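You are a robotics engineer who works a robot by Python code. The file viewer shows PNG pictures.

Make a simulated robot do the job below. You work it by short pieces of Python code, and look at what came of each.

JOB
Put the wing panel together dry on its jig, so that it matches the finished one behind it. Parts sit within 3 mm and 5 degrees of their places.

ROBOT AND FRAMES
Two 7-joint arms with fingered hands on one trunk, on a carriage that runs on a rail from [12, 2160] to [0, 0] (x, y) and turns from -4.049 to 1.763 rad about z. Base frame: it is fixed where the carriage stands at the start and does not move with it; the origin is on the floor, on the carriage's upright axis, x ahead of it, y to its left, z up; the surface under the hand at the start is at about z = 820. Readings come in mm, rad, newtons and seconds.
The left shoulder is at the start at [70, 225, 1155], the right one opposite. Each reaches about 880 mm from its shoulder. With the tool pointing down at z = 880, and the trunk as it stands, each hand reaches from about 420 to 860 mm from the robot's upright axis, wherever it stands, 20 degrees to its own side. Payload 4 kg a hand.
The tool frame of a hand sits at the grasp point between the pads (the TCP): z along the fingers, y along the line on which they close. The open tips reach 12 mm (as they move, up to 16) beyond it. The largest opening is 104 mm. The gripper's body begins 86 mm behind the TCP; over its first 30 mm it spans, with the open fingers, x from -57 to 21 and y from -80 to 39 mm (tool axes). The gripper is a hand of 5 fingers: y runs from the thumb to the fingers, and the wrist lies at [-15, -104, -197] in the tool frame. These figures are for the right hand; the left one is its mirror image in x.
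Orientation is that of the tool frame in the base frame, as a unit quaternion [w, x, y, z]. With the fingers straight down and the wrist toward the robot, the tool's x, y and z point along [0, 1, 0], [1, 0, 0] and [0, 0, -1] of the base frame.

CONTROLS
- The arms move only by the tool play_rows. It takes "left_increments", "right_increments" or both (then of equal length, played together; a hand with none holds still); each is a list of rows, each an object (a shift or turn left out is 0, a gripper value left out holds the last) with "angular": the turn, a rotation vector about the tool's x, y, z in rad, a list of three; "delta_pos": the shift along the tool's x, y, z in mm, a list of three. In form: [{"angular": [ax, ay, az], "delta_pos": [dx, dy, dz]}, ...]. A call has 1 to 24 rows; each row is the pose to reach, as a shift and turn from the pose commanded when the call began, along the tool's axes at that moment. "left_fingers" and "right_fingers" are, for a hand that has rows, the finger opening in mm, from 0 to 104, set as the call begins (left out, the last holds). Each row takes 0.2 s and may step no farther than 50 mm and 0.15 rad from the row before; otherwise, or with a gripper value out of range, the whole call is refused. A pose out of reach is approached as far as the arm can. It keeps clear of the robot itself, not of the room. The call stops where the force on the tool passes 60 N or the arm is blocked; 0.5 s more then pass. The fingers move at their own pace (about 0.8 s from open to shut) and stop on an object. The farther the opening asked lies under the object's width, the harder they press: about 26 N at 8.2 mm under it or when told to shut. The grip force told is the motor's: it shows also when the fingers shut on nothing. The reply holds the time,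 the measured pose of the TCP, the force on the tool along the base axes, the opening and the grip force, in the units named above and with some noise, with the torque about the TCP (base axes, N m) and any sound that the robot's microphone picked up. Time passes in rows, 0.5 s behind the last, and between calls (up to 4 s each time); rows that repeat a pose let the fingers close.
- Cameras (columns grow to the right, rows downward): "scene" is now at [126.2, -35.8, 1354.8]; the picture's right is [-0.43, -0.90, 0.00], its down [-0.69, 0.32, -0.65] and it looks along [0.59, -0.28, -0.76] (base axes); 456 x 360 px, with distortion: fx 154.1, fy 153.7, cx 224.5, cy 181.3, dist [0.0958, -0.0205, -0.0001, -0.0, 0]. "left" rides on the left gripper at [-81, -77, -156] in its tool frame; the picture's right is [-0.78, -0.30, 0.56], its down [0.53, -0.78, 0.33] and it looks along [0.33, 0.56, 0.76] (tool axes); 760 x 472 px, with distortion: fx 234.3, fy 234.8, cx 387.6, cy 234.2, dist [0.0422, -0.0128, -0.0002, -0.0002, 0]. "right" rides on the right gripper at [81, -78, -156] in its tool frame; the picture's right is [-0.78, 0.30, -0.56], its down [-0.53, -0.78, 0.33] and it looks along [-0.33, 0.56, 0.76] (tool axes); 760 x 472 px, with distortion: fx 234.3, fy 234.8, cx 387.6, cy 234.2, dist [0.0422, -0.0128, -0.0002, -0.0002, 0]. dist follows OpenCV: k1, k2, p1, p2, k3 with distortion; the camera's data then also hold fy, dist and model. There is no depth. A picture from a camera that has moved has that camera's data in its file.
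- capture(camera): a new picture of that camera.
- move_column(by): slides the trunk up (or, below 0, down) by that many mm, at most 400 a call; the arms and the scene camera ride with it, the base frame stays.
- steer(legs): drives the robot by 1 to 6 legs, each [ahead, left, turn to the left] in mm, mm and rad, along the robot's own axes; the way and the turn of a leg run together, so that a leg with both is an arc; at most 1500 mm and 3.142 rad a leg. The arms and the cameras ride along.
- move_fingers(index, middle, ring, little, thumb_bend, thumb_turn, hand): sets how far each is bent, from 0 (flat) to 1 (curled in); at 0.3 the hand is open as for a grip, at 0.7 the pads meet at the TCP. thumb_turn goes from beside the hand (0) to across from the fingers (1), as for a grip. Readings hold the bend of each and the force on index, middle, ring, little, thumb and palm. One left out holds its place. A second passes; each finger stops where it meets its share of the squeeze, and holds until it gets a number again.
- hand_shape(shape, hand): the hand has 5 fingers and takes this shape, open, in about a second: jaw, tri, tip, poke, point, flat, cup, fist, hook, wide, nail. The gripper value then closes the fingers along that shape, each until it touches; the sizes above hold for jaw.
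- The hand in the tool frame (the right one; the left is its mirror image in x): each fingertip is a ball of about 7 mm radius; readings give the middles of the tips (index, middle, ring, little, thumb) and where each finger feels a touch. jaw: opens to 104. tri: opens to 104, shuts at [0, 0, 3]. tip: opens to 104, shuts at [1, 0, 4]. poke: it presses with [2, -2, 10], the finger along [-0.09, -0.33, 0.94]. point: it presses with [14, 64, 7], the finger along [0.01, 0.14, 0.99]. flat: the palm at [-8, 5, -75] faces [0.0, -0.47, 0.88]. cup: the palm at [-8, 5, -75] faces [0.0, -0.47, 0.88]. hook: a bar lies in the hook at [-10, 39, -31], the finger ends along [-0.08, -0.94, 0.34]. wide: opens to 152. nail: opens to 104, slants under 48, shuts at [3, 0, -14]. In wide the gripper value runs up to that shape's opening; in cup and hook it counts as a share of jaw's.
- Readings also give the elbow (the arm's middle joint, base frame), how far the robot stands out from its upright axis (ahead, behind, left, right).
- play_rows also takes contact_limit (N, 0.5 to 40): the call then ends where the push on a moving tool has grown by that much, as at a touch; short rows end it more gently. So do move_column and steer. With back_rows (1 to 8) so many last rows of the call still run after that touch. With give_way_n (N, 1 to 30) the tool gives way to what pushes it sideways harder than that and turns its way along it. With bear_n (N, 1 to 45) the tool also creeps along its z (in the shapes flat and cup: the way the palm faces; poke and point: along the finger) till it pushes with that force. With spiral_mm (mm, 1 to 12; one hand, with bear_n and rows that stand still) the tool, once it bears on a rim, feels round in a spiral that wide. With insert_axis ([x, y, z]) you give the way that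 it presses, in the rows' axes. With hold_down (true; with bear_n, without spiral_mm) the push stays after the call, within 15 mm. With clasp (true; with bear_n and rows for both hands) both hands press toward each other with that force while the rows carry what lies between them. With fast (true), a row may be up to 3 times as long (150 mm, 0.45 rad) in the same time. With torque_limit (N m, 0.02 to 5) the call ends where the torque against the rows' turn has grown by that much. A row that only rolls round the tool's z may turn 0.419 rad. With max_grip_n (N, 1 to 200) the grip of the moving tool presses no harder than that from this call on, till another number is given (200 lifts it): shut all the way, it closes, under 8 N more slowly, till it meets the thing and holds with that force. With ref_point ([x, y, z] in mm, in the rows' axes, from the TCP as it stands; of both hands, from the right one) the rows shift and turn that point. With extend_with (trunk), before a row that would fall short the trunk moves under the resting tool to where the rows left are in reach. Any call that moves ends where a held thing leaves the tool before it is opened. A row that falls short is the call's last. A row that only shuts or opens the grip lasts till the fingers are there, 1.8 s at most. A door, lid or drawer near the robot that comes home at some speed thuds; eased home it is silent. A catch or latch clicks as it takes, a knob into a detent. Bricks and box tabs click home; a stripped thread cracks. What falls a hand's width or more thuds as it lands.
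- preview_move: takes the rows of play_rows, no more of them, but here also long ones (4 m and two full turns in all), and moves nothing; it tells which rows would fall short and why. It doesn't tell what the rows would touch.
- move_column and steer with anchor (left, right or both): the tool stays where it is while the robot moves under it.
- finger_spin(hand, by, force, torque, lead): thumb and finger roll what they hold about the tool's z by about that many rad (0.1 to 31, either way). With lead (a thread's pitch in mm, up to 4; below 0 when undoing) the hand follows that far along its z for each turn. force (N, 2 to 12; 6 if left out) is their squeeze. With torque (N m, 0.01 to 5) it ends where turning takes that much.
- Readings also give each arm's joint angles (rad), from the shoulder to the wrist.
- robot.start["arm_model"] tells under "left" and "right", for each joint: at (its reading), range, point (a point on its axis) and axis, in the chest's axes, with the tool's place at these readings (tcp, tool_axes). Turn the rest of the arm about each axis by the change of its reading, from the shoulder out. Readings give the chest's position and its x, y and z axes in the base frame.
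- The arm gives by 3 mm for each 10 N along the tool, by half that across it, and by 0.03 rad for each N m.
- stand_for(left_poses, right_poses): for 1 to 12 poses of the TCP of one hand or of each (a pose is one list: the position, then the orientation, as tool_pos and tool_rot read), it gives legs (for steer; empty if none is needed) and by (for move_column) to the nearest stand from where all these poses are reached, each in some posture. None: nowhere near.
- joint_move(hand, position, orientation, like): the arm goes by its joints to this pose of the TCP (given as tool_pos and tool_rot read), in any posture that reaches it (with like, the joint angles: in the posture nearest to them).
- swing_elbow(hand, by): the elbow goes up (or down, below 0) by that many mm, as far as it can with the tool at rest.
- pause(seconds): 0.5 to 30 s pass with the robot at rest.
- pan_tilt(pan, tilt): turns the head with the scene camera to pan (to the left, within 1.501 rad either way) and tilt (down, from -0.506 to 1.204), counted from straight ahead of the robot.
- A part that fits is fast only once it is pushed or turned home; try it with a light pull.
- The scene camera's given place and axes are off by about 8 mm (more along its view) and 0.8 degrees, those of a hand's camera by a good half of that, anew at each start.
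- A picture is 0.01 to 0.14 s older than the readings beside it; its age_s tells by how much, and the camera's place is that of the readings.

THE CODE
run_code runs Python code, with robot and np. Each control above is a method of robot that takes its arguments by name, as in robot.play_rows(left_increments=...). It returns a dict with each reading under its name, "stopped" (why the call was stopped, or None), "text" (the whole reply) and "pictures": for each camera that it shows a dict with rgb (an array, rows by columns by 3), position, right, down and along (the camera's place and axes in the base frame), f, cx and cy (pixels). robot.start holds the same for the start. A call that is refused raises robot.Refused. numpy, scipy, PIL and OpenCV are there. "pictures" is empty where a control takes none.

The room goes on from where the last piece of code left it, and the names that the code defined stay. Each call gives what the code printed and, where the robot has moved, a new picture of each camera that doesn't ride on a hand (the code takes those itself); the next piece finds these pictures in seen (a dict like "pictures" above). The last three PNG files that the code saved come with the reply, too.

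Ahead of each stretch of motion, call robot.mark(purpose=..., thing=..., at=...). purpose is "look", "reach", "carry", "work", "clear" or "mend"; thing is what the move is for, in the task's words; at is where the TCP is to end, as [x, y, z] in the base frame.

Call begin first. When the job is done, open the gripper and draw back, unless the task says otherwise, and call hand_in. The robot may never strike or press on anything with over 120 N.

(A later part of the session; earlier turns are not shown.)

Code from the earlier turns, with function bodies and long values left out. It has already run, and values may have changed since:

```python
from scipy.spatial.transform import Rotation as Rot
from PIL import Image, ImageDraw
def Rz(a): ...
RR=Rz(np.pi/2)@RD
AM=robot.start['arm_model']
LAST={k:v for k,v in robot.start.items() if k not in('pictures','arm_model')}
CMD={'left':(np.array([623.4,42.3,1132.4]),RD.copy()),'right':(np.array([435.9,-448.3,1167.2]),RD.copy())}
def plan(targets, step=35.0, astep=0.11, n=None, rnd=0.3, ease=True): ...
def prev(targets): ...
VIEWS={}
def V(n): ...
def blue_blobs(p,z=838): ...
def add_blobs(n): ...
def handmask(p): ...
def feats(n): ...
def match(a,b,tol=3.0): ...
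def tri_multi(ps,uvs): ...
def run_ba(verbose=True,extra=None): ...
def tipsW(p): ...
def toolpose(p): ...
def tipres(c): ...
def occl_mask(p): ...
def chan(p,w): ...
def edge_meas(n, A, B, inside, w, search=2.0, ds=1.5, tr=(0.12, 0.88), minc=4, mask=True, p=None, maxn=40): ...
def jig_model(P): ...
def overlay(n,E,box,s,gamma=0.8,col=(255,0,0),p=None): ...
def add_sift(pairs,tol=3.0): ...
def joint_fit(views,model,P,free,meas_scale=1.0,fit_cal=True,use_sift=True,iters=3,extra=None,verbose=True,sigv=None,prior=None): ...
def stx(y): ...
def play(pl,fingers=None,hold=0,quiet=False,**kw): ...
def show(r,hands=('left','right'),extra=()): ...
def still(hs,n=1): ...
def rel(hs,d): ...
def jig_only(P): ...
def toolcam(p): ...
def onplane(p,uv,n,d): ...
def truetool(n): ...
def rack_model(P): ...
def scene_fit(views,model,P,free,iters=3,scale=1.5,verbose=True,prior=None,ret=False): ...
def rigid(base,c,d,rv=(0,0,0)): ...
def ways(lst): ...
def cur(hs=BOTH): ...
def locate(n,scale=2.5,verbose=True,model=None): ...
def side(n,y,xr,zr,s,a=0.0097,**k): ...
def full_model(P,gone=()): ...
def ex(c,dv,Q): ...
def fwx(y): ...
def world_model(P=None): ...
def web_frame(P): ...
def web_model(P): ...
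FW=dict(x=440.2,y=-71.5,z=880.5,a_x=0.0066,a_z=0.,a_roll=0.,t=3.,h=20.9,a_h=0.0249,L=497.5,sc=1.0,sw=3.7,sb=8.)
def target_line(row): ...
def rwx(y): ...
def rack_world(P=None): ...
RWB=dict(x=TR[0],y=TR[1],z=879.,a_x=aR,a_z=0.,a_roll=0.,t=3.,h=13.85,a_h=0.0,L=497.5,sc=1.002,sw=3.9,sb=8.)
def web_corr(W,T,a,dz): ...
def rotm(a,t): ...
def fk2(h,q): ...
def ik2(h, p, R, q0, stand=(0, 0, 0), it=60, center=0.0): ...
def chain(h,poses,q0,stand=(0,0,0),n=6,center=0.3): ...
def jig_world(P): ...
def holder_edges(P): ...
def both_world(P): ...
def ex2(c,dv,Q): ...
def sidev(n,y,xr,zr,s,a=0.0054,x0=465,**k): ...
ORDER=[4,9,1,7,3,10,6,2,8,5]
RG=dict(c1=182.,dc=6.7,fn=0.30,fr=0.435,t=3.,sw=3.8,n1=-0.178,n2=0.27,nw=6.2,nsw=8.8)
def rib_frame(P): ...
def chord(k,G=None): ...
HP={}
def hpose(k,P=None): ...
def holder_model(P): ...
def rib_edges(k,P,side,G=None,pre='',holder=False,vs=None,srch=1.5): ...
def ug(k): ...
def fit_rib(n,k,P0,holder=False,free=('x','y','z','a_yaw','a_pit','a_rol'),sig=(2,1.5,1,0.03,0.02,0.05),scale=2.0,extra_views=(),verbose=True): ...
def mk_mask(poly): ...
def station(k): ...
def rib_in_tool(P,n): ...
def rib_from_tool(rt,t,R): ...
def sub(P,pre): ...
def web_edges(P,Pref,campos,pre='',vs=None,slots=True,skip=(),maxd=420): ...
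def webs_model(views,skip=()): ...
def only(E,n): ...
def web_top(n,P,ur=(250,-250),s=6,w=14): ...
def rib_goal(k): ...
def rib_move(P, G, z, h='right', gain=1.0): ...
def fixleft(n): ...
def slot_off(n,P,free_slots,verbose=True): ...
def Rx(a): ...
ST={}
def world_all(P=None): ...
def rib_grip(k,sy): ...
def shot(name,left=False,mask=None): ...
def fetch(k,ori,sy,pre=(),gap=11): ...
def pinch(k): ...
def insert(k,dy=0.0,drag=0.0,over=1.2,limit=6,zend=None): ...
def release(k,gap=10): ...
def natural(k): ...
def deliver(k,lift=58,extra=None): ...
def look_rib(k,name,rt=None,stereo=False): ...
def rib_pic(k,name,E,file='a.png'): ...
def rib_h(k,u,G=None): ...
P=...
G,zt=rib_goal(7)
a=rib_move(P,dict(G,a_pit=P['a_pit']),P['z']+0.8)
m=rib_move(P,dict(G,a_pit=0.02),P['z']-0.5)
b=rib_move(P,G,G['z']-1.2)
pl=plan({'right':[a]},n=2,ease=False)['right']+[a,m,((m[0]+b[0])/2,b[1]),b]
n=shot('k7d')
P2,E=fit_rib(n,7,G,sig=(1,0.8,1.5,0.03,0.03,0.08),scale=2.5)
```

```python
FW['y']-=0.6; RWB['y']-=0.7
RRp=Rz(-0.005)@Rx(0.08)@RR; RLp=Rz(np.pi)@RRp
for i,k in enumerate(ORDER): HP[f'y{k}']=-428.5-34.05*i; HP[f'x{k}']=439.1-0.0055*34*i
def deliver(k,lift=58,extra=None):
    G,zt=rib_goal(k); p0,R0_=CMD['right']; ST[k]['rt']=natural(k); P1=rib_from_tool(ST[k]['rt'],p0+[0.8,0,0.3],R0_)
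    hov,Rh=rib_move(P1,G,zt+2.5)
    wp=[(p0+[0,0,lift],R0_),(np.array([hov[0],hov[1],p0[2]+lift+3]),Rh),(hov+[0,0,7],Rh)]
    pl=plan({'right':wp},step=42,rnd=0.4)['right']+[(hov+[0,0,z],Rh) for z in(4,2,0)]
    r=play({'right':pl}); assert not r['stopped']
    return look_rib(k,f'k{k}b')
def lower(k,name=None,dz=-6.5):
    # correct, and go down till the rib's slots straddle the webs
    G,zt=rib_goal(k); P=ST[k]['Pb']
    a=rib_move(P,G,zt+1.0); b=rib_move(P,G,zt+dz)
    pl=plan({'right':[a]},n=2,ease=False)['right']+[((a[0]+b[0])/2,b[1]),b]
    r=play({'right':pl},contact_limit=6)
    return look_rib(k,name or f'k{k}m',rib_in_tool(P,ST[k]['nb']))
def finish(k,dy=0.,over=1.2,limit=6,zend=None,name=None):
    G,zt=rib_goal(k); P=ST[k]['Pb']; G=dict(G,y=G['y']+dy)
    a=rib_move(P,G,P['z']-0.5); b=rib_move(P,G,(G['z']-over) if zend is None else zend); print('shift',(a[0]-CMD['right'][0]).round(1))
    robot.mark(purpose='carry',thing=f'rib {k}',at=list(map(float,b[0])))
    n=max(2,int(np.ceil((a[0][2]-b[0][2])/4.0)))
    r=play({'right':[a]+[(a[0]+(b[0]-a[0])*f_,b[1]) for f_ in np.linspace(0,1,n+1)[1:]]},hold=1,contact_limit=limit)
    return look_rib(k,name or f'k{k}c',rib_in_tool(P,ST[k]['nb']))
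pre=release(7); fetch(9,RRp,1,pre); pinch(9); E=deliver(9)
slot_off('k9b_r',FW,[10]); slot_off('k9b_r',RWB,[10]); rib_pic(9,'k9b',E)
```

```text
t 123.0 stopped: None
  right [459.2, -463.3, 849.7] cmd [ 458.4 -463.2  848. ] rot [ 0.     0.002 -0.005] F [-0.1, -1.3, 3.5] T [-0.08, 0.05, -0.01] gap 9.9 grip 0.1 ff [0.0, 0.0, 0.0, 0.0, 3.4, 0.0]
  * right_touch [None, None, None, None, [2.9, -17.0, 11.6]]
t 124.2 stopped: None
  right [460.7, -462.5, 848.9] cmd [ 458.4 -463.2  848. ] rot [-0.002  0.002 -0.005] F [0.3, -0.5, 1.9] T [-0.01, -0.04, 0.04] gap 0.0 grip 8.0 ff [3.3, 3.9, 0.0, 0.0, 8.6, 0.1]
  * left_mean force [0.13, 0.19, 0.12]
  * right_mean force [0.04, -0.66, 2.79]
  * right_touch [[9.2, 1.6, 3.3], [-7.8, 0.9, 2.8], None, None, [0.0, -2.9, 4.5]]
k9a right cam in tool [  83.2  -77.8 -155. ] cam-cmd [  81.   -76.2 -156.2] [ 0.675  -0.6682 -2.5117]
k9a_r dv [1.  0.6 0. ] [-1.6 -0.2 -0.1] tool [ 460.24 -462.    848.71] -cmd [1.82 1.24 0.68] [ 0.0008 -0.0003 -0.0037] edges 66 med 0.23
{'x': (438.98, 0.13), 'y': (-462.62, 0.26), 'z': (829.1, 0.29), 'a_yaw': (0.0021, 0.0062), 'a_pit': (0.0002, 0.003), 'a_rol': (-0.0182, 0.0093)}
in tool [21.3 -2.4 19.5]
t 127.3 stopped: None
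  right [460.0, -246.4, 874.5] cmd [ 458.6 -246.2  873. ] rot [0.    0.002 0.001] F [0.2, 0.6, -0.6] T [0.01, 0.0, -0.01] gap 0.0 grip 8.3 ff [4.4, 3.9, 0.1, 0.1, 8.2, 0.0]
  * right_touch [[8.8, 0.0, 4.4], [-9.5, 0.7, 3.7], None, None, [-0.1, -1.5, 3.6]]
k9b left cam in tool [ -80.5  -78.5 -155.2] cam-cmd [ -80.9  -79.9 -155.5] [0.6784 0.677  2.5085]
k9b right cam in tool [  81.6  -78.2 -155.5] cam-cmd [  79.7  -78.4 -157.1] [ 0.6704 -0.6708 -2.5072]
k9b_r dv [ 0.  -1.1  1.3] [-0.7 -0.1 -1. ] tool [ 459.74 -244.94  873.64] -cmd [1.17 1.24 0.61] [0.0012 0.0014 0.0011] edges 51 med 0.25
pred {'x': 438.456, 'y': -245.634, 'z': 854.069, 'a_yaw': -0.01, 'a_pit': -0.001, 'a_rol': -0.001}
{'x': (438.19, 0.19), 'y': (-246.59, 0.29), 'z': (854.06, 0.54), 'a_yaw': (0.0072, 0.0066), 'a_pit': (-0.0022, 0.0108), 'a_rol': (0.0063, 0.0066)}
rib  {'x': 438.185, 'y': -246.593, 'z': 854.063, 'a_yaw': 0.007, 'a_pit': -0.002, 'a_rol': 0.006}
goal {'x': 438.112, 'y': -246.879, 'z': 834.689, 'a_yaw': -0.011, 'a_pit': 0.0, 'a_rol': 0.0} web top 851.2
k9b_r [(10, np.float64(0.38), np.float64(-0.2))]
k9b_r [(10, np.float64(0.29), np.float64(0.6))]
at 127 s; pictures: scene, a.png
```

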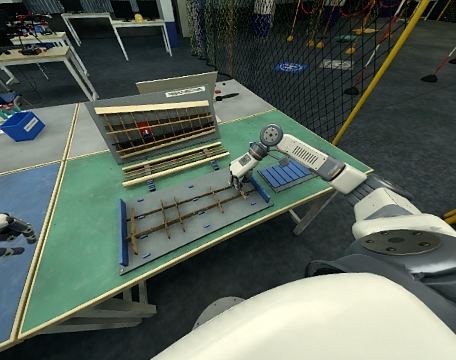

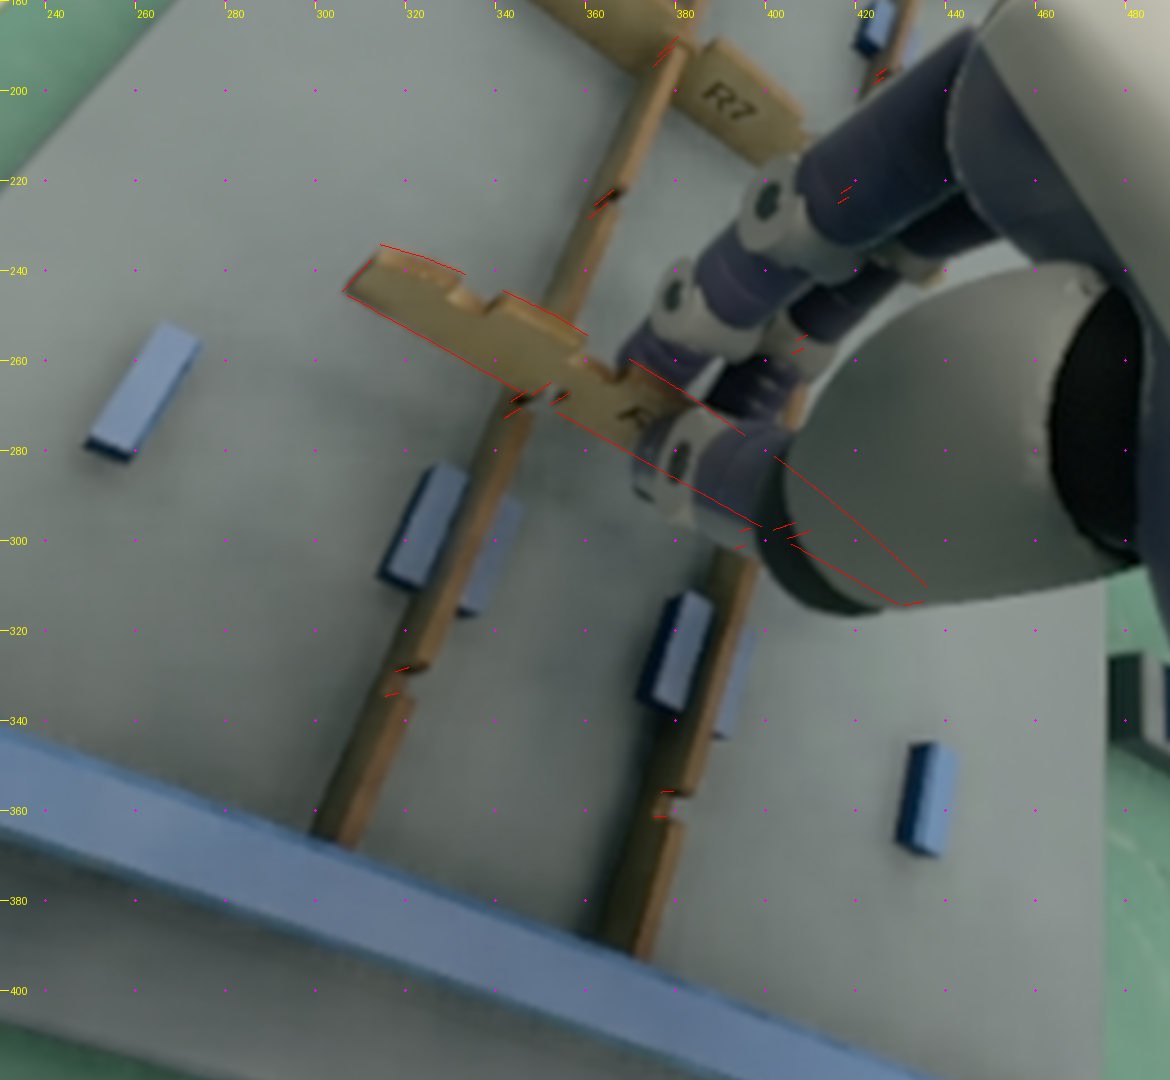

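```python
FW['y']+=0.3; RWB['y']+=0.25
E=lower(9); slot_off('k9m_r',FW,[10]); slot_off('k9m_r',RWB,[10])
P=ST[9]['Pb']; G,zt=rib_goal(9)
if abs(P['y']-G['y'])<2 and abs(P['x']-G['x'])<2:
    E=finish(9); rib_pic(9,'k9c',E)
else: rib_pic(9,'k9m',E)
```

```text
t 128.5 stopped: None
  right [460.8, -247.6, 864.5] cmd [ 458.5 -246.7  863.7] rot [ 0.002 -0.001  0.002] F [-0.2, 0.5, 0.2] T [-0.05, -0.01, 0.01] gap 0.0 grip 7.9 ff [4.3, 4.0, 0.0, 0.1, 8.1, 0.1]
  * right_touch [[8.8, 0.3, 2.9], [-9.3, 0.8, 3.1], None, None, [-0.3, -2.5, 3.8]]
k9m left cam in tool [ -80.5  -78.5 -155.2] cam-cmd [ -80.9  -79.8 -155.6] [0.6785 0.6771 2.5084]
k9m right cam in tool [  82.2  -76.8 -154.6] cam-cmd [  79.8  -78.  -155.2] [ 0.6683 -0.6726 -2.5053]
k9m_r dv [ 1.1 -0.6 -0.4] [-0.4 -2.4 -0.4] tool [ 460.12 -245.6   864.35] -cmd [1.66 1.06 0.6 ] [ 0.0026 -0.0001  0.0029] edges 51 med 0.29
pred {'x': 438.615, 'y': -246.743, 'z': 844.683, 'a_yaw': -0.01, 'a_pit': 0.001, 'a_rol': -0.001}
{'x': (438.58, 0.19), 'y': (-246.59, 0.34), 'z': (844.6, 0.62), 'a_yaw': (-0.0063, 0.0075), 'a_pit': (-0.0007, 0.0117), 'a_rol': (-0.0018, 0.0068)}
rib  {'x': 438.582, 'y': -246.59, 'z': 844.604, 'a_yaw': -0.006, 'a_pit': -0.001, 'a_rol': -0.002}
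goal {'x': 438.112, 'y': -246.579, 'z': 834.689, 'a_yaw': -0.012, 'a_pit': 0.0, 'a_rol': 0.0} web top 851.2
k9m_r [(10, np.float64(0.11), np.float64(-0.2))]
k9m_r [(10, np.float64(0.14), np.float64(0.8))]
shift [-0.5 -0.1 -0.5]
t 129.7 stopped: None
  right [458.6, -247.1, 855.7] cmd [ 458.  -246.7  852.6] rot [ 0.004 -0.002 -0.001] F [0.4, -0.1, 3.9] T [0.02, 0.01, 0.0] gap 0.0 grip 8.4 ff [5.1, 4.2, 0.2, 0.0, 9.3, 0.1]
  * right_touch [[8.9, 0.2, 3.8], [-8.9, 1.1, 3.8], None, None, [0.0, -1.9, 3.7]]
k9c left cam in tool [ -80.7  -78.5 -155.1] cam-cmd [ -81.2  -80.4 -155.8] [0.6791 0.6778 2.5081]
k9c right cam in tool [  80.9  -76.  -155.6] cam-cmd [  80.5  -76.6 -158.2] [ 0.674  -0.6789 -2.5045]
k9c_r dv [-0.1  0.8  0.7] [ 1.9 -0.5 -1.7] tool [ 459.53 -245.03  854.68] -cmd [1.55 1.69 2.03] [ 0.006  -0.0007 -0.0003] edges 50 med 0.22
pred {'x': 438.006, 'y': -245.802, 'z': 834.904, 'a_yaw': -0.015, 'a_pit': 0.001, 'a_rol': -0.003}
{'x': (438.17, 0.17), 'y': (-245.84, 0.35), 'z': (834.81, 0.63), 'a_yaw': (-0.0122, 0.0071), 'a_pit': (0.0013, 0.0108), 'a_rol': (0.0061, 0.0067)}
rib  {'x': 438.166, 'y': -245.837, 'z': 834.813, 'a_yaw': -0.012, 'a_pit': 0.001, 'a_rol': 0.006}
goal {'x': 438.112, 'y': -246.579, 'z': 834.689, 'a_yaw': -0.012, 'a_pit': 0.0, 'a_rol': 0.0} web top 851.2
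at 130 s; pictures: scene, a.png
```

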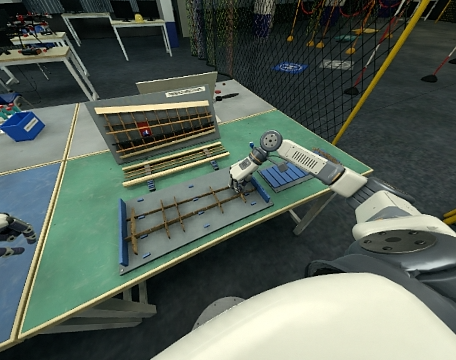

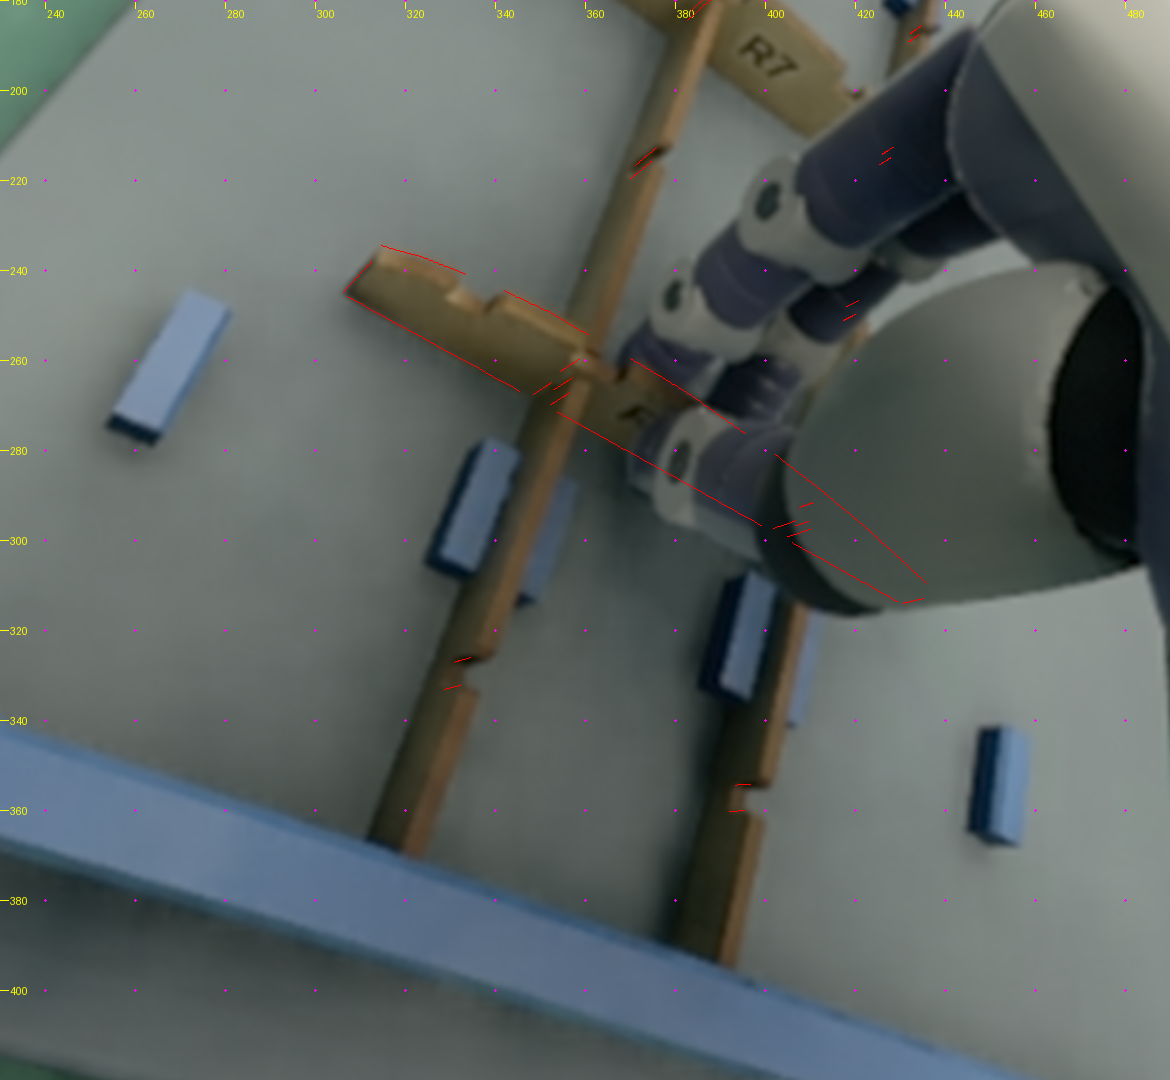

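```python
import inspect
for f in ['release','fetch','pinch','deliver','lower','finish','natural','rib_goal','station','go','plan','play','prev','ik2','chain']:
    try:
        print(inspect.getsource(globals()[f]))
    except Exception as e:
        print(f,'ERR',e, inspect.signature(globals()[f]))
print(CMD)
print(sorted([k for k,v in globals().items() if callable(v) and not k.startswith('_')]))
```

```text
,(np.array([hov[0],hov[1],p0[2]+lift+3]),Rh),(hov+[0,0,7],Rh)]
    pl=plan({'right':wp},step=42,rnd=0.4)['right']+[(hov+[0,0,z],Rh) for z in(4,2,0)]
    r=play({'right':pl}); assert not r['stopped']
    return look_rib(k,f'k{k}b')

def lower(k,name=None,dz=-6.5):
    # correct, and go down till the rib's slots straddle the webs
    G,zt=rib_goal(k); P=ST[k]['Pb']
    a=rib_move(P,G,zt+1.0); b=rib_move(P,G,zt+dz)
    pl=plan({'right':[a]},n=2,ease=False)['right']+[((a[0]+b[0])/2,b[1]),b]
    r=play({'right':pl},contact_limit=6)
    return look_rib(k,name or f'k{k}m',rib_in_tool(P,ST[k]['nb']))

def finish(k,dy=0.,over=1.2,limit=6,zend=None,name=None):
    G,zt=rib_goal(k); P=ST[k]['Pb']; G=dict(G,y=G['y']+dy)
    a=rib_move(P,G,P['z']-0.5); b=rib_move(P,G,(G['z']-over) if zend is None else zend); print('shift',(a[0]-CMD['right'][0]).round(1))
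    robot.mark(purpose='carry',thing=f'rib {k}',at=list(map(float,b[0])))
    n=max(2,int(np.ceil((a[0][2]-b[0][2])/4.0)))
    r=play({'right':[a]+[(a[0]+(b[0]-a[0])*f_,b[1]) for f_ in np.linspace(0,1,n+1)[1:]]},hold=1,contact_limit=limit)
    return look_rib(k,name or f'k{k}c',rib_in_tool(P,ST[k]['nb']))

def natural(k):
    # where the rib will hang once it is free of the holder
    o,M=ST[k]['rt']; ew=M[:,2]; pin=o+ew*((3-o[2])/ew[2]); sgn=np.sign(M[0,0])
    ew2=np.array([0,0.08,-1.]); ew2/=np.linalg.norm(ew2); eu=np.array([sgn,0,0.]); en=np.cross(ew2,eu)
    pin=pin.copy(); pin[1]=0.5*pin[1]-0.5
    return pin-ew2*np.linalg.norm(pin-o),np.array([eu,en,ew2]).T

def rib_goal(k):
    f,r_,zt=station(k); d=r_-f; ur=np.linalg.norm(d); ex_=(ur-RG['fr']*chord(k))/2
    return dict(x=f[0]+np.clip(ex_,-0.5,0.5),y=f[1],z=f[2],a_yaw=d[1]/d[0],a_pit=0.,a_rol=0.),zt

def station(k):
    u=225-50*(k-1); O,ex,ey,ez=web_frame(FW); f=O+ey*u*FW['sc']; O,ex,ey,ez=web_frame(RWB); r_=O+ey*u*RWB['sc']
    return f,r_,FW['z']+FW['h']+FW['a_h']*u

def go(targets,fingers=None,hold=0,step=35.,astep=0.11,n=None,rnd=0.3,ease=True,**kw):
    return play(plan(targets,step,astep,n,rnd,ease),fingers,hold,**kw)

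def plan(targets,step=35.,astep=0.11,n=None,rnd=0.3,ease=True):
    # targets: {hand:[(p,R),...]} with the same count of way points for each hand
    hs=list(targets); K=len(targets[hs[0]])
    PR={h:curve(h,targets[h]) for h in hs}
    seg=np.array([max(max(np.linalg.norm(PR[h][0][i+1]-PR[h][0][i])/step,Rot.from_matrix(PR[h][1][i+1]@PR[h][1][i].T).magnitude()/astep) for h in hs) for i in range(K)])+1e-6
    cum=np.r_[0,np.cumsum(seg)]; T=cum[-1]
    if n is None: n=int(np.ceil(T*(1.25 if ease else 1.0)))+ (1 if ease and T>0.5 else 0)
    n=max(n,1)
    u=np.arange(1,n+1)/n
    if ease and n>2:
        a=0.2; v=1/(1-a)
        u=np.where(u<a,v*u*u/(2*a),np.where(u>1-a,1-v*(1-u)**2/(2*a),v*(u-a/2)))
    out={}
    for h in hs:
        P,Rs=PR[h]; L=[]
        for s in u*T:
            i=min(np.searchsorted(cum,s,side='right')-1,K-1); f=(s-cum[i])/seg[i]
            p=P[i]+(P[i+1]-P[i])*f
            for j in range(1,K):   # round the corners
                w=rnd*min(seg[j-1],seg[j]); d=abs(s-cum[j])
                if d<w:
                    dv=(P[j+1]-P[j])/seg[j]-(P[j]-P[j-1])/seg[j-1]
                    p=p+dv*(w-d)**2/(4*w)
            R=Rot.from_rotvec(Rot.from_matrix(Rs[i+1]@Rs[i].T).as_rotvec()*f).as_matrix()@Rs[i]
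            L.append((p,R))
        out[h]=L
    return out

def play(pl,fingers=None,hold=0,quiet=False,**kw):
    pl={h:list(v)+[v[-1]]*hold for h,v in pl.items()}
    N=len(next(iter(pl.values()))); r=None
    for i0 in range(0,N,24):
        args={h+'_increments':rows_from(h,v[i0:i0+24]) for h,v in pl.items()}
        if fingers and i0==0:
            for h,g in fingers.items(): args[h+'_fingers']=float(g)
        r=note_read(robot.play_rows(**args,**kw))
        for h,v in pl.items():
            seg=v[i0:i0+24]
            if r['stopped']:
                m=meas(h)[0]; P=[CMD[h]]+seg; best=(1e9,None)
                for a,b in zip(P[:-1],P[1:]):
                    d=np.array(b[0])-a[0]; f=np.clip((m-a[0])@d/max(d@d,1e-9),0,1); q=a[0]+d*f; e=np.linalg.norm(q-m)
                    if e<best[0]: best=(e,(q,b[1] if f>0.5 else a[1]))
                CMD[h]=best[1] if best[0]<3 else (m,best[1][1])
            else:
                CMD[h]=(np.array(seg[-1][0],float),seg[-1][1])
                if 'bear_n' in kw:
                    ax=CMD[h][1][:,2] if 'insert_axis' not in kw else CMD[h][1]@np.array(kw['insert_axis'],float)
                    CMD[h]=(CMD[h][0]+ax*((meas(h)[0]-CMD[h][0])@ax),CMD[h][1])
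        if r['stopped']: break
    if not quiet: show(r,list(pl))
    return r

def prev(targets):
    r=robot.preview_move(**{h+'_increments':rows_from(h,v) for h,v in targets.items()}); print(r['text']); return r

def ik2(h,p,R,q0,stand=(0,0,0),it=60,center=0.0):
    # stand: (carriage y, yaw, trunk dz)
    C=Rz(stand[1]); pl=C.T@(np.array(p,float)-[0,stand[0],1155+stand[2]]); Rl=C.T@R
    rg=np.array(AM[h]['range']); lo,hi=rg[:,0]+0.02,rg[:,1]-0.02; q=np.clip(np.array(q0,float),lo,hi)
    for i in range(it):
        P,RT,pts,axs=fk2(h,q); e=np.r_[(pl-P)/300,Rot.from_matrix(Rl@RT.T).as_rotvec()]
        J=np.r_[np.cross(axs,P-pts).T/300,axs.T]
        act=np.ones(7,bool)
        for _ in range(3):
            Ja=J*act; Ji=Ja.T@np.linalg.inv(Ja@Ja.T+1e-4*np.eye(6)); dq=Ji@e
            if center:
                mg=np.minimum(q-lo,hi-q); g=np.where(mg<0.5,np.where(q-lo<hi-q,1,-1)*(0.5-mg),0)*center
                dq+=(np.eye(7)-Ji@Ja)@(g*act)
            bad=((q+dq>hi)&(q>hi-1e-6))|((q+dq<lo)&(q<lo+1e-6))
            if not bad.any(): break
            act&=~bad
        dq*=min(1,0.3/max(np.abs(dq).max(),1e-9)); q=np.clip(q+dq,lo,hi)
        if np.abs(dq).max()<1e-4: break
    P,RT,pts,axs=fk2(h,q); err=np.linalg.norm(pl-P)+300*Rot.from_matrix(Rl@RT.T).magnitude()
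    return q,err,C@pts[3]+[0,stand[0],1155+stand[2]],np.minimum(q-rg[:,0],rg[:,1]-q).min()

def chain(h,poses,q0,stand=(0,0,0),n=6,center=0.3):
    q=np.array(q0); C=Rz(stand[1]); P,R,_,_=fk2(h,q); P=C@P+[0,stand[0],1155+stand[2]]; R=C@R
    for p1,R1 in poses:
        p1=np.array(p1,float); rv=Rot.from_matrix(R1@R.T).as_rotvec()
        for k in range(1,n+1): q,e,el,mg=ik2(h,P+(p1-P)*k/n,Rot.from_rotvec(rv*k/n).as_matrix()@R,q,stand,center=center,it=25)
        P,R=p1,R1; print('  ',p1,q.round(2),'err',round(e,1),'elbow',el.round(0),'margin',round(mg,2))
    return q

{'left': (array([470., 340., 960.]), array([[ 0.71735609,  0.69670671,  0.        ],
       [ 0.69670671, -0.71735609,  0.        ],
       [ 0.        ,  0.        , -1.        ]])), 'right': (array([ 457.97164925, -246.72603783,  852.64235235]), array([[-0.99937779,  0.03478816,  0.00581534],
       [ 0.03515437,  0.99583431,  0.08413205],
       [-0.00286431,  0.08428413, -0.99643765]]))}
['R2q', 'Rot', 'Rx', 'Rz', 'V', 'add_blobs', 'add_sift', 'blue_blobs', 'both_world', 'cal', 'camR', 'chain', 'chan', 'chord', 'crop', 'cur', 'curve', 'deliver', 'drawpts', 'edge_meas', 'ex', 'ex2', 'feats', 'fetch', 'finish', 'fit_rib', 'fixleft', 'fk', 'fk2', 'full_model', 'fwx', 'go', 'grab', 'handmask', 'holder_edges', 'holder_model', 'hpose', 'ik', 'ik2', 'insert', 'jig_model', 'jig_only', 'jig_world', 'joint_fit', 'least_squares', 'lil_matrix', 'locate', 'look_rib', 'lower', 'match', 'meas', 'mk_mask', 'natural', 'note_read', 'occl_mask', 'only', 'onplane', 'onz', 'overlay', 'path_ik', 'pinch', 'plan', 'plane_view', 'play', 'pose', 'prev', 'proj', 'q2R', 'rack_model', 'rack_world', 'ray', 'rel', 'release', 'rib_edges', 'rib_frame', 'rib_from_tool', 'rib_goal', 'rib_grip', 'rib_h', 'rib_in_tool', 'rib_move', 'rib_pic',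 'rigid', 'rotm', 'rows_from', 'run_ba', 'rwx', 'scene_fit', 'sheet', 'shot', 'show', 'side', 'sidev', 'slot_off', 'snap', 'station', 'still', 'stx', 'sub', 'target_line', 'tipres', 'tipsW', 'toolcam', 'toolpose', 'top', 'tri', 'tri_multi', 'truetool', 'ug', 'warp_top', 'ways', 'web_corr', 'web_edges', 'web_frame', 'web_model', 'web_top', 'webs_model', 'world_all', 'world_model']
at 130 s; pictures: none, as the robot has not moved
```

```python
print({k:v for k,v in LAST.items() if k!='text'})
print(HP); print(RG); print(FW); print(RWB); print(RRp.round(3)); print(RLp.round(3)); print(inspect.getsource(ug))
print(list(VIEWS.keys()))
c=robot.capture(camera='scene'); 
sc=c['pictures']['scene'] if 'pictures' in c else c
Image.fromarray(sc['rgb']).resize((1368,1080),Image.LANCZOS).save('a.png')
n=[k for k in VIEWS if k.startswith('k9')]; print(n)
Image.fromarray(VIEWS[[k for k in n if k.endswith('_r')][-1]]['rgb']).resize((1520,944),Image.LANCZOS).save('b.png')
Image.fromarray(VIEWS[[k for k in n if k.endswith('_l')][-1]]['rgb']).resize((1520,944),Image.LANCZOS).save('c.png')
```

```text
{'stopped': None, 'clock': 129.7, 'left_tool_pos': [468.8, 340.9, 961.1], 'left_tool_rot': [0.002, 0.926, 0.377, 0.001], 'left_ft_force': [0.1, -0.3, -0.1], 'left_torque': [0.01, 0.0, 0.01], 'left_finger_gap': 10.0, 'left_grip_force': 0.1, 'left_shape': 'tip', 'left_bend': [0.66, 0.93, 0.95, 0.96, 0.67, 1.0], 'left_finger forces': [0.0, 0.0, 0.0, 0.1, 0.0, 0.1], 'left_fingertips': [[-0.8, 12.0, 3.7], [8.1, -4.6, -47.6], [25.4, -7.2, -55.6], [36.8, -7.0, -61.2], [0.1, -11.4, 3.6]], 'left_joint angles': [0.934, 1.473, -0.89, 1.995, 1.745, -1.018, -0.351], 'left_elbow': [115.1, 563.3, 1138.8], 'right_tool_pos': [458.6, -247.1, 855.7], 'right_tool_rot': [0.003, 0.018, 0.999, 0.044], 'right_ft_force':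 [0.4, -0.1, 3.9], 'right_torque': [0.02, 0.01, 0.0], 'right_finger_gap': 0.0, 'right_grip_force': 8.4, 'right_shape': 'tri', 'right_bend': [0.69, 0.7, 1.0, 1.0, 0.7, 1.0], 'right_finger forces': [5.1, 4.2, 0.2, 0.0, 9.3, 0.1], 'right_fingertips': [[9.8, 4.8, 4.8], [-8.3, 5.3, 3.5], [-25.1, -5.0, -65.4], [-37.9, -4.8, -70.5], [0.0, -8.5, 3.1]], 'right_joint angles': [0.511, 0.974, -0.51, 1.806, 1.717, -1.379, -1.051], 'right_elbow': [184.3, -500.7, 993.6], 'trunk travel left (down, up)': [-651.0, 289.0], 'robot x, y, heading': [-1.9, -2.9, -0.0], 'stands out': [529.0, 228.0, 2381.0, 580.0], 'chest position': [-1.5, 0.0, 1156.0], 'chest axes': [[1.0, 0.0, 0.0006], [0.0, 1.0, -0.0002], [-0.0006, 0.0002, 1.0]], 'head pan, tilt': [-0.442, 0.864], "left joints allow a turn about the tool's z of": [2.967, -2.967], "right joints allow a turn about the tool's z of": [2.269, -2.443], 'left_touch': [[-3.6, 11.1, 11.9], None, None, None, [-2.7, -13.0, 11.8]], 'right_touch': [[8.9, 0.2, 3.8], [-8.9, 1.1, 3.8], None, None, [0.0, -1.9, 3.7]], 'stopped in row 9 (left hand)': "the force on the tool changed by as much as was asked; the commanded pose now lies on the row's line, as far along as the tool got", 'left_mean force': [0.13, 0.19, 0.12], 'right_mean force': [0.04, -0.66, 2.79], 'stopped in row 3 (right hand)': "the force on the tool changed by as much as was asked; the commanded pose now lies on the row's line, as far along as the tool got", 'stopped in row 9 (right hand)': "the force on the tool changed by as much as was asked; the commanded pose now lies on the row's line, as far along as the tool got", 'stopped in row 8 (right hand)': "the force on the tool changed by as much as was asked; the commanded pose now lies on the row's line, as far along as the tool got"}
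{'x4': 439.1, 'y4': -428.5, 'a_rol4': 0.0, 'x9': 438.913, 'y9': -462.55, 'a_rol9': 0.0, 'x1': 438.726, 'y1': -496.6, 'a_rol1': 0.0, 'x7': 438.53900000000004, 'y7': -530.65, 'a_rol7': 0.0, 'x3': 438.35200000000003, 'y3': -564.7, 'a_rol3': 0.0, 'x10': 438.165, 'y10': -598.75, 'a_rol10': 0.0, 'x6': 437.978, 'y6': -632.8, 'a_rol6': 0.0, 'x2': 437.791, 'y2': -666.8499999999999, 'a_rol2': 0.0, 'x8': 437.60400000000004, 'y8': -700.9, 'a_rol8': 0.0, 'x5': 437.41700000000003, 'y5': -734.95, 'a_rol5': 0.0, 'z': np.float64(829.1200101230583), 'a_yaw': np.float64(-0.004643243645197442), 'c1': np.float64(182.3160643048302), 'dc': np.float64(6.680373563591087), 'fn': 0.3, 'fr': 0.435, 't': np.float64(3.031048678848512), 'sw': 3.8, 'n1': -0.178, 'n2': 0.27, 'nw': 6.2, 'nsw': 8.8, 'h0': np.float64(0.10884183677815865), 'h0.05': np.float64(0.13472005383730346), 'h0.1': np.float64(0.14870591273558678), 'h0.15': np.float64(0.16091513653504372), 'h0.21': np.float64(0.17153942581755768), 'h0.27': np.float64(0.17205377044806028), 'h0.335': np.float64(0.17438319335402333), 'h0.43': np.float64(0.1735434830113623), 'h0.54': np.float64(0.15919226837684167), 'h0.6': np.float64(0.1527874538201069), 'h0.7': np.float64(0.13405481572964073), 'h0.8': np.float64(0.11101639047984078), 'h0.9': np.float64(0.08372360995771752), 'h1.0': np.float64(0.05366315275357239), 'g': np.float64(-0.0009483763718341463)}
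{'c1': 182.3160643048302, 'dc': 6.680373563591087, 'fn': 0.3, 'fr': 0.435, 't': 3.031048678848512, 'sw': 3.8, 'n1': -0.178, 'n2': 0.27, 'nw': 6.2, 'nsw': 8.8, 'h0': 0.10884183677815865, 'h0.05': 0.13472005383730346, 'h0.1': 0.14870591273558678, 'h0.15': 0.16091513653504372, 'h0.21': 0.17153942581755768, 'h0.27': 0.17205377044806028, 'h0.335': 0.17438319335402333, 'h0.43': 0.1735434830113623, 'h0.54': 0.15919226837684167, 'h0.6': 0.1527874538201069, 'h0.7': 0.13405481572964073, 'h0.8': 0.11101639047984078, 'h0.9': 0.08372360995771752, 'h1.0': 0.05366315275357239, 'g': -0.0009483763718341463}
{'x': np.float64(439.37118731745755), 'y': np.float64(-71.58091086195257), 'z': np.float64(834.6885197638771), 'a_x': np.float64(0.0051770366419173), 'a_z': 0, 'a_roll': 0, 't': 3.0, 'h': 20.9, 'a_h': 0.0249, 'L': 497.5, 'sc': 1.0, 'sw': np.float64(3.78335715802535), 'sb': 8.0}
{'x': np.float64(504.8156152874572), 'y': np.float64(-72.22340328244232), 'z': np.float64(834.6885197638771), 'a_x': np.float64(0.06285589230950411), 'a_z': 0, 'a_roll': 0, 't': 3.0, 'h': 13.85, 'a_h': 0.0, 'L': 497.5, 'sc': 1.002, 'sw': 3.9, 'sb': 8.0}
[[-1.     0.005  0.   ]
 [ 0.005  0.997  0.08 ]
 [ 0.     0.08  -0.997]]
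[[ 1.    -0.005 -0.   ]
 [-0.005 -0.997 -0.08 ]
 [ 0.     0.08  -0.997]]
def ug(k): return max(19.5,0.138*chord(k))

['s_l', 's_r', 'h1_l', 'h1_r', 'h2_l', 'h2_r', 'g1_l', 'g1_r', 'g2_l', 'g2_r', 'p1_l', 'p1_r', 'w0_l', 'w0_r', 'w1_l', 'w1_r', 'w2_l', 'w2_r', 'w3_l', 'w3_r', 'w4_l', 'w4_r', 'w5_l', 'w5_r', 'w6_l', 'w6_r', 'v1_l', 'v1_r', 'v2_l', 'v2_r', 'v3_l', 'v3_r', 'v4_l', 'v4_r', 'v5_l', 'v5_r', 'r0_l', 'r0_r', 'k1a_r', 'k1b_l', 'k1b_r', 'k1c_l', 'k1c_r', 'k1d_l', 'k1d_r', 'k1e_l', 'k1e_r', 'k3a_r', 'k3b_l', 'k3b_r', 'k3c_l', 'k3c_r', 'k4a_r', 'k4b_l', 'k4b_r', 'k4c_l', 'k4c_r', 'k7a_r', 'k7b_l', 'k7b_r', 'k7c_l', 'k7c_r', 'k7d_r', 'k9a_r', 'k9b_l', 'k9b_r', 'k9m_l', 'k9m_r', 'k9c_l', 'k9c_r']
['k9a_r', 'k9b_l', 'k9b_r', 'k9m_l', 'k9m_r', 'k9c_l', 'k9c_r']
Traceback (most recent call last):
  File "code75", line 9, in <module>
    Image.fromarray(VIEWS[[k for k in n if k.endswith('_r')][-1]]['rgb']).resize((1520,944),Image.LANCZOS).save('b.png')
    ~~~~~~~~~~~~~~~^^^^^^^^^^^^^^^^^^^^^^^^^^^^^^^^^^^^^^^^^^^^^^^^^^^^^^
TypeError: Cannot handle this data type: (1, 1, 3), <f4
at 130 s; pictures: a.png
```

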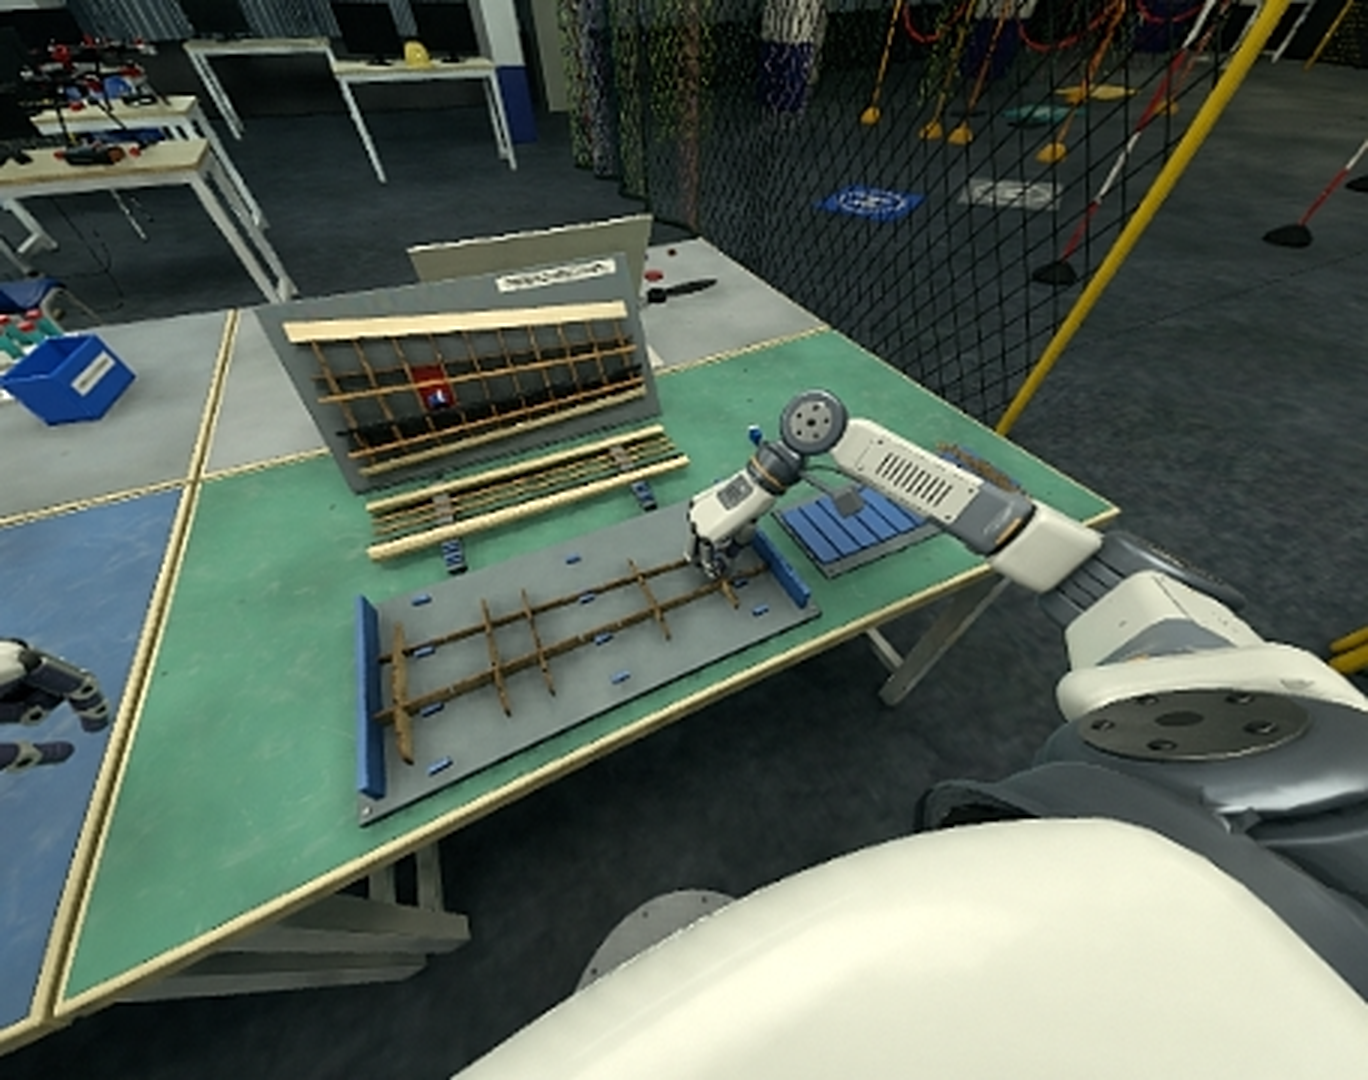

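```python
print(np.array(AM['right']['range']))
q0=[1.35,1.17,-1.63,1.97,-2.2,1.84,-0.8]
for k in (5,8,2,6,10):
    g=rib_grip(k,-1); f,r_,zt=station(k); s=np.array([f[0]+ug(k),f[1],g[2]+5.6])
    print(k)
    q=chain('right',[(g+[0,0,55],RLp),(g,RLp),(g+[0,0,58],RLp),((g+s)/2+[0,0,55],RLp),(s+[0,0,55],RLp),(s,RLp)],q0)
```

```text
[[-1.15192  2.96706]
 [-0.40143  2.56563]
 [-2.56563  2.56563]
 [ 0.03491  2.51327]
 [-2.86234  2.86234]
 [-2.00713  2.00713]
 [-3.00197  3.00197]]
5
   [ 458.88905067 -734.45736025  907.3345814 ] [ 1.81  1.43 -2.04  1.33 -2.23  1.34 -1.51] err 0.0 elbow [ 136. -559. 1162.] margin 0.53
   [ 458.88905067 -734.45736025  852.3345814 ] [ 1.66  1.39 -2.05  1.29 -2.22  1.22 -1.41] err 0.0 elbow [ 150. -556. 1153.] margin 0.52
   [ 458.88905067 -734.45736025  910.3345814 ] [ 1.78  1.43 -1.98  1.34 -2.24  1.35 -1.52] err 0.0 elbow [ 135. -559. 1160.] margin 0.58
   [ 459.93085642 -390.51930306  910.1345814 ] [ 1.94  1.   -2.21  2.03 -1.93  1.81 -0.58] err 0.0 elbow [ 257. -503. 1214.] margin 0.2
   [460.97266217 -46.58124588 912.9345814 ] [ 1.96 -0.05 -2.17  1.62 -1.24  1.7  -0.12] err 0.0 elbow [ 388. -192. 1272.] margin 0.31
   [460.97266217 -46.58124588 857.9345814 ] [ 1.8  -0.05 -2.17  1.58 -1.36  1.7  -0.07] err 0.0 elbow [ 402. -192. 1221.] margin 0.31
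8
   [ 457.104      -700.3975      904.31109624] [ 1.82  1.45 -2.04  1.46 -2.25  1.41 -1.42] err 0.0 elbow [ 130. -560. 1161.] margin 0.52
   [ 457.104      -700.3975      849.31109624] [ 1.67  1.4  -2.05  1.41 -2.25  1.29 -1.32] err 0.0 elbow [ 144. -557. 1153.] margin 0.52
   [ 457.104      -700.3975      907.31109624] [ 1.78  1.45 -1.98  1.46 -2.26  1.42 -1.43] err 0.0 elbow [ 129. -560. 1159.] margin 0.58
   [ 457.6640332  -448.48836789  907.11109624] [ 1.9   1.17 -2.15  2.   -2.07  1.8  -0.75] err 0.0 elbow [ 214. -531. 1192.] margin 0.21
   [ 458.22406641 -196.57923579  909.91109624] [ 1.99  0.37 -2.25  1.94 -1.48  1.69 -0.17] err 0.0 elbow [ 370. -334. 1274.] margin 0.32
   [ 458.22406641 -196.57923579  854.91109624] [ 1.83  0.37 -2.24  1.9  -1.6   1.68 -0.12] err 0.0 elbow [ 385. -334. 1225.] margin 0.33
2
   [ 462.02872532 -666.37118863  910.87459046] [ 1.84  1.44 -2.05  1.55 -2.25  1.49 -1.35] err 0.0 elbow [ 134. -560. 1163.] margin 0.52
   [ 462.02872532 -666.37118863  855.87459046] [ 1.69  1.4  -2.05  1.51 -2.26  1.37 -1.25] err 0.0 elbow [ 147. -557. 1155.] margin 0.52
   [ 462.02872532 -666.37118863  913.87459046] [ 1.8   1.44 -1.99  1.55 -2.26  1.5  -1.36] err 0.0 elbow [ 133. -560. 1161.] margin 0.5
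   [ 463.27180362 -281.4772223   913.67459046] [ 1.99  0.64 -2.26  2.01 -1.66  1.75 -0.31] err 0.0 elbow [ 332. -417. 1257.] margin 0.26
   [464.51488191 103.41674404 916.47459046] [ 1.71 -0.38 -1.93  1.08 -1.38  1.99 -0.18] err 5.1 elbow [ 377.  -81. 1192.] margin 0.02
   [464.51488191 103.41674404 861.47459046] [ 1.54 -0.38 -1.91  1.04 -1.54  1.99 -0.17] err 5.6 elbow [ 378.  -81. 1140.] margin 0.02
6
   [ 458.52815912 -632.3027508   906.15894988] [ 1.84  1.43 -2.05  1.66 -2.26  1.55 -1.26] err 0.0 elbow [ 134. -559. 1163.] margin 0.46
   [ 458.52815912 -632.3027508   851.15894988] [ 1.68  1.39 -2.05  1.61 -2.28  1.44 -1.17] err 0.0 elbow [ 148. -557. 1154.] margin 0.52
   [ 458.52815912 -632.3027508   909.15894988] [ 1.85  1.43 -2.05  1.66 -2.26  1.56 -1.27] err 0.0 elbow [ 134. -559. 1163.] margin 0.45
   [ 459.16004068 -364.44166332  908.95894988] [ 1.95  0.92 -2.23  2.04 -1.87  1.8  -0.5 ] err 0.0 elbow [ 277. -487. 1224.] margin 0.21
   [459.79192225 -96.58057585 911.75894988] [ 1.99  0.08 -2.21  1.75 -1.29  1.67 -0.12] err 0.0 elbow [ 386. -235. 1281.] margin 0.34
   [459.79192225 -96.58057585 856.75894988] [ 1.83  0.08 -2.21  1.71 -1.41  1.66 -0.07] err 0.0 elbow [ 402. -235. 1230.] margin 0.34
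10
   [ 457.665      -598.2475      901.73614836] [ 1.83  1.41 -2.06  1.74 -2.25  1.6  -1.17] err 0.0 elbow [ 142. -558. 1164.] margin 0.4
   [ 457.665      -598.2475      846.73614836] [ 1.67  1.37 -2.05  1.7  -2.28  1.49 -1.08] err 0.0 elbow [ 155. -555. 1154.] margin 0.51
   [ 457.665      -598.2475      904.73614836] [ 1.84  1.41 -2.06  1.74 -2.25  1.61 -1.18] err 0.0 elbow [ 141. -558. 1165.] margin 0.4
   [ 457.68568484 -447.41269787  904.53614836] [ 1.89  1.16 -2.15  1.99 -2.07  1.8  -0.75] err 0.0 elbow [ 216. -531. 1191.] margin 0.21
   [ 457.70636968 -296.57789573  907.33614836] [ 1.97  0.7  -2.26  2.04 -1.71  1.76 -0.32] err 0.0 elbow [ 324. -432. 1248.] margin 0.25
   [ 457.70636968 -296.57789573  852.33614836] [ 1.8   0.7  -2.23  1.99 -1.83  1.73 -0.28] err 0.0 elbow [ 337. -431. 1205.] margin 0.27
at 130 s; pictures: none, as the robot has not moved
```

```python
def Ry(a): return Rot.from_rotvec([0,a,0]).as_matrix()
k=2; g=rib_grip(k,-1); f,r_,zt=station(k); s=np.array([f[0]+ug(k),f[1],g[2]+5.6])
for pit in(-0.3,-0.15,0,0.15,0.3):
    q=np.array([1.6,-0.3,-1.9,1.1,-1.5,1.9,-0.2])
    out=[]
    for dz in(50,0):
        for it in range(6): q,e,el,mg=ik2('right',s+[0,0,dz],Ry(pit)@RLp,q,center=0.3)
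        out.append((q.round(2),round(e,1),round(mg,2)))
    print('RL',pit,out)
g=rib_grip(2,1)
for pit in(0,-0.2,-0.3,-0.4,-0.5):
    q=np.array(LAST['right_joint angles']); out=[]
    for dz in(55,0):
        for it in range(4): q,e,el,mg=ik2('right',g+[0,0,dz],Ry(pit)@RRp,q,center=0.3)
        out.append((q.round(2),round(e,1),round(mg,2)))
    print('RR',pit,out)
for pit in(-0.2,-0.3,-0.4):
    print(pit); prev({'right':[(CMD['right'][0]+[0,0,60],RRp),(g+[0,0,55],Ry(pit)@RRp),(g,Ry(pit)@RRp),(g+[0,0,58],Ry(pit)@RRp),(s+[0,0,55],Ry(pit)@RRp),(s,Ry(pit)@RRp)]})
```

```text
RL -0.3 [(array([ 1.7 , -0.38, -1.92,  1.26, -1.56,  1.98,  0.11]), np.float64(0.0), np.float64(0.02)), (array([ 1.53, -0.38, -1.92,  1.21, -1.71,  1.99,  0.12]), np.float64(0.1), np.float64(0.02))]
RL -0.15 [(array([ 1.69, -0.38, -1.91,  1.17, -1.48,  1.98, -0.03]), np.float64(0.0), np.float64(0.02)), (array([ 1.54, -0.38, -1.9 ,  1.12, -1.63,  1.99, -0.03]), np.float64(0.4), np.float64(0.02))]
RL 0 [(array([ 1.7 , -0.38, -1.92,  1.08, -1.39,  1.99, -0.18]), np.float64(5.0), np.float64(0.02)), (array([ 1.54, -0.38, -1.91,  1.04, -1.54,  1.99, -0.17]), np.float64(5.6), np.float64(0.02))]
RL 0.15 [(array([ 1.71, -0.38, -1.96,  1.01, -1.28,  1.99, -0.32]), np.float64(15.0), np.float64(0.02)), (array([ 1.55, -0.38, -1.93,  0.96, -1.44,  1.99, -0.31]), np.float64(15.2), np.float64(0.02))]
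RL 0.3 [(array([ 1.72, -0.38, -2.02,  0.95, -1.16,  1.99, -0.45]), np.float64(29.2), np.float64(0.02)), (array([ 1.57, -0.38, -1.97,  0.9 , -1.32,  1.99, -0.44]), np.float64(29.0), np.float64(0.02))]
RR 0 [(array([ 1.45,  0.97, -2.06,  0.1 ,  2.66, -1.99, -2.41]), np.float64(50.6), np.float64(0.02)), (array([ 1.32,  0.96, -2.01,  0.1 ,  2.71, -1.93, -2.45]), np.float64(59.0), np.float64(0.06))]
RR -0.2 [(array([ 1.26,  1.13, -0.86,  0.35,  1.77, -1.97, -2.33]), np.float64(26.6), np.float64(0.03)), (array([ 1.02,  1.04, -0.26,  0.35,  1.31, -1.99, -2.41]), np.float64(38.4), np.float64(0.02))]
RR -0.3 [(array([ 1.31,  1.05, -0.63,  0.14,  1.5 , -1.97, -2.52]), np.float64(8.0), np.float64(0.03)), (array([ 0.98,  1.06, -0.27,  0.35,  1.43, -1.95, -2.46]), np.float64(30.8), np.float64(0.05))]
RR -0.4 [(array([ 1.34,  1.21, -1.45,  0.37,  2.38, -1.8 , -2.52]), np.float64(0.0), np.float64(0.21)), (array([ 1.03,  1.12, -0.71,  0.3 ,  1.88, -1.83, -2.56]), np.float64(9.8), np.float64(0.18))]
RR -0.5 [(array([ 1.18,  1.29, -1.24,  0.52,  2.38, -1.72, -2.54]), np.float64(0.0), np.float64(0.29)), (array([ 1.05,  1.19, -1.14,  0.36,  2.35, -1.72, -2.65]), np.float64(0.0), np.float64(0.29))]
-0.2
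right hand would fall short: row 2, 3, 4 (row 2: joint 6 at its end (1 is at the shoulder); short by 17.0 mm and 0.0 rad; another posture of the arm reaches the last pose; with extend_with the robot looks for a place from which the rows are in reach)
right fingertips at the last pose, as now bent (base frame): [[458.0, 109.0, 855.0], [476.0, 110.0, 860.0], [478.0, 93.0, 931.0], [489.0, 93.0, 937.0], [467.0, 96.0, 858.0]]
-0.3
right hand would fall short: row 2, 3, 4 (row 2: the arm is stretched; short by 5.0 mm and 0.0 rad; another posture of the arm reaches the last pose; with extend_with the robot looks for a place from which the rows are in reach)
right fingertips at the last pose, as now bent (base frame): [[459.0, 109.0, 854.0], [476.0, 110.0, 861.0], [471.0, 93.0, 931.0], [481.0, 93.0, 939.0], [467.0, 96.0, 858.0]]
-0.4
right hand would fall short: row 3 (row 3: the arm is stretched; short by 17.0 mm and 0.0 rad; another posture of the arm reaches the last pose; with extend_with the robot looks for a place from which the rows are in reach)
right fingertips at the last pose, as now bent (base frame): [[460.0, 109.0, 854.0], [476.0, 110.0, 862.0], [464.0, 93.0, 931.0], [473.0, 93.0, 940.0], [468.0, 96.0, 858.0]]
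at 130 s; pictures: scene
```

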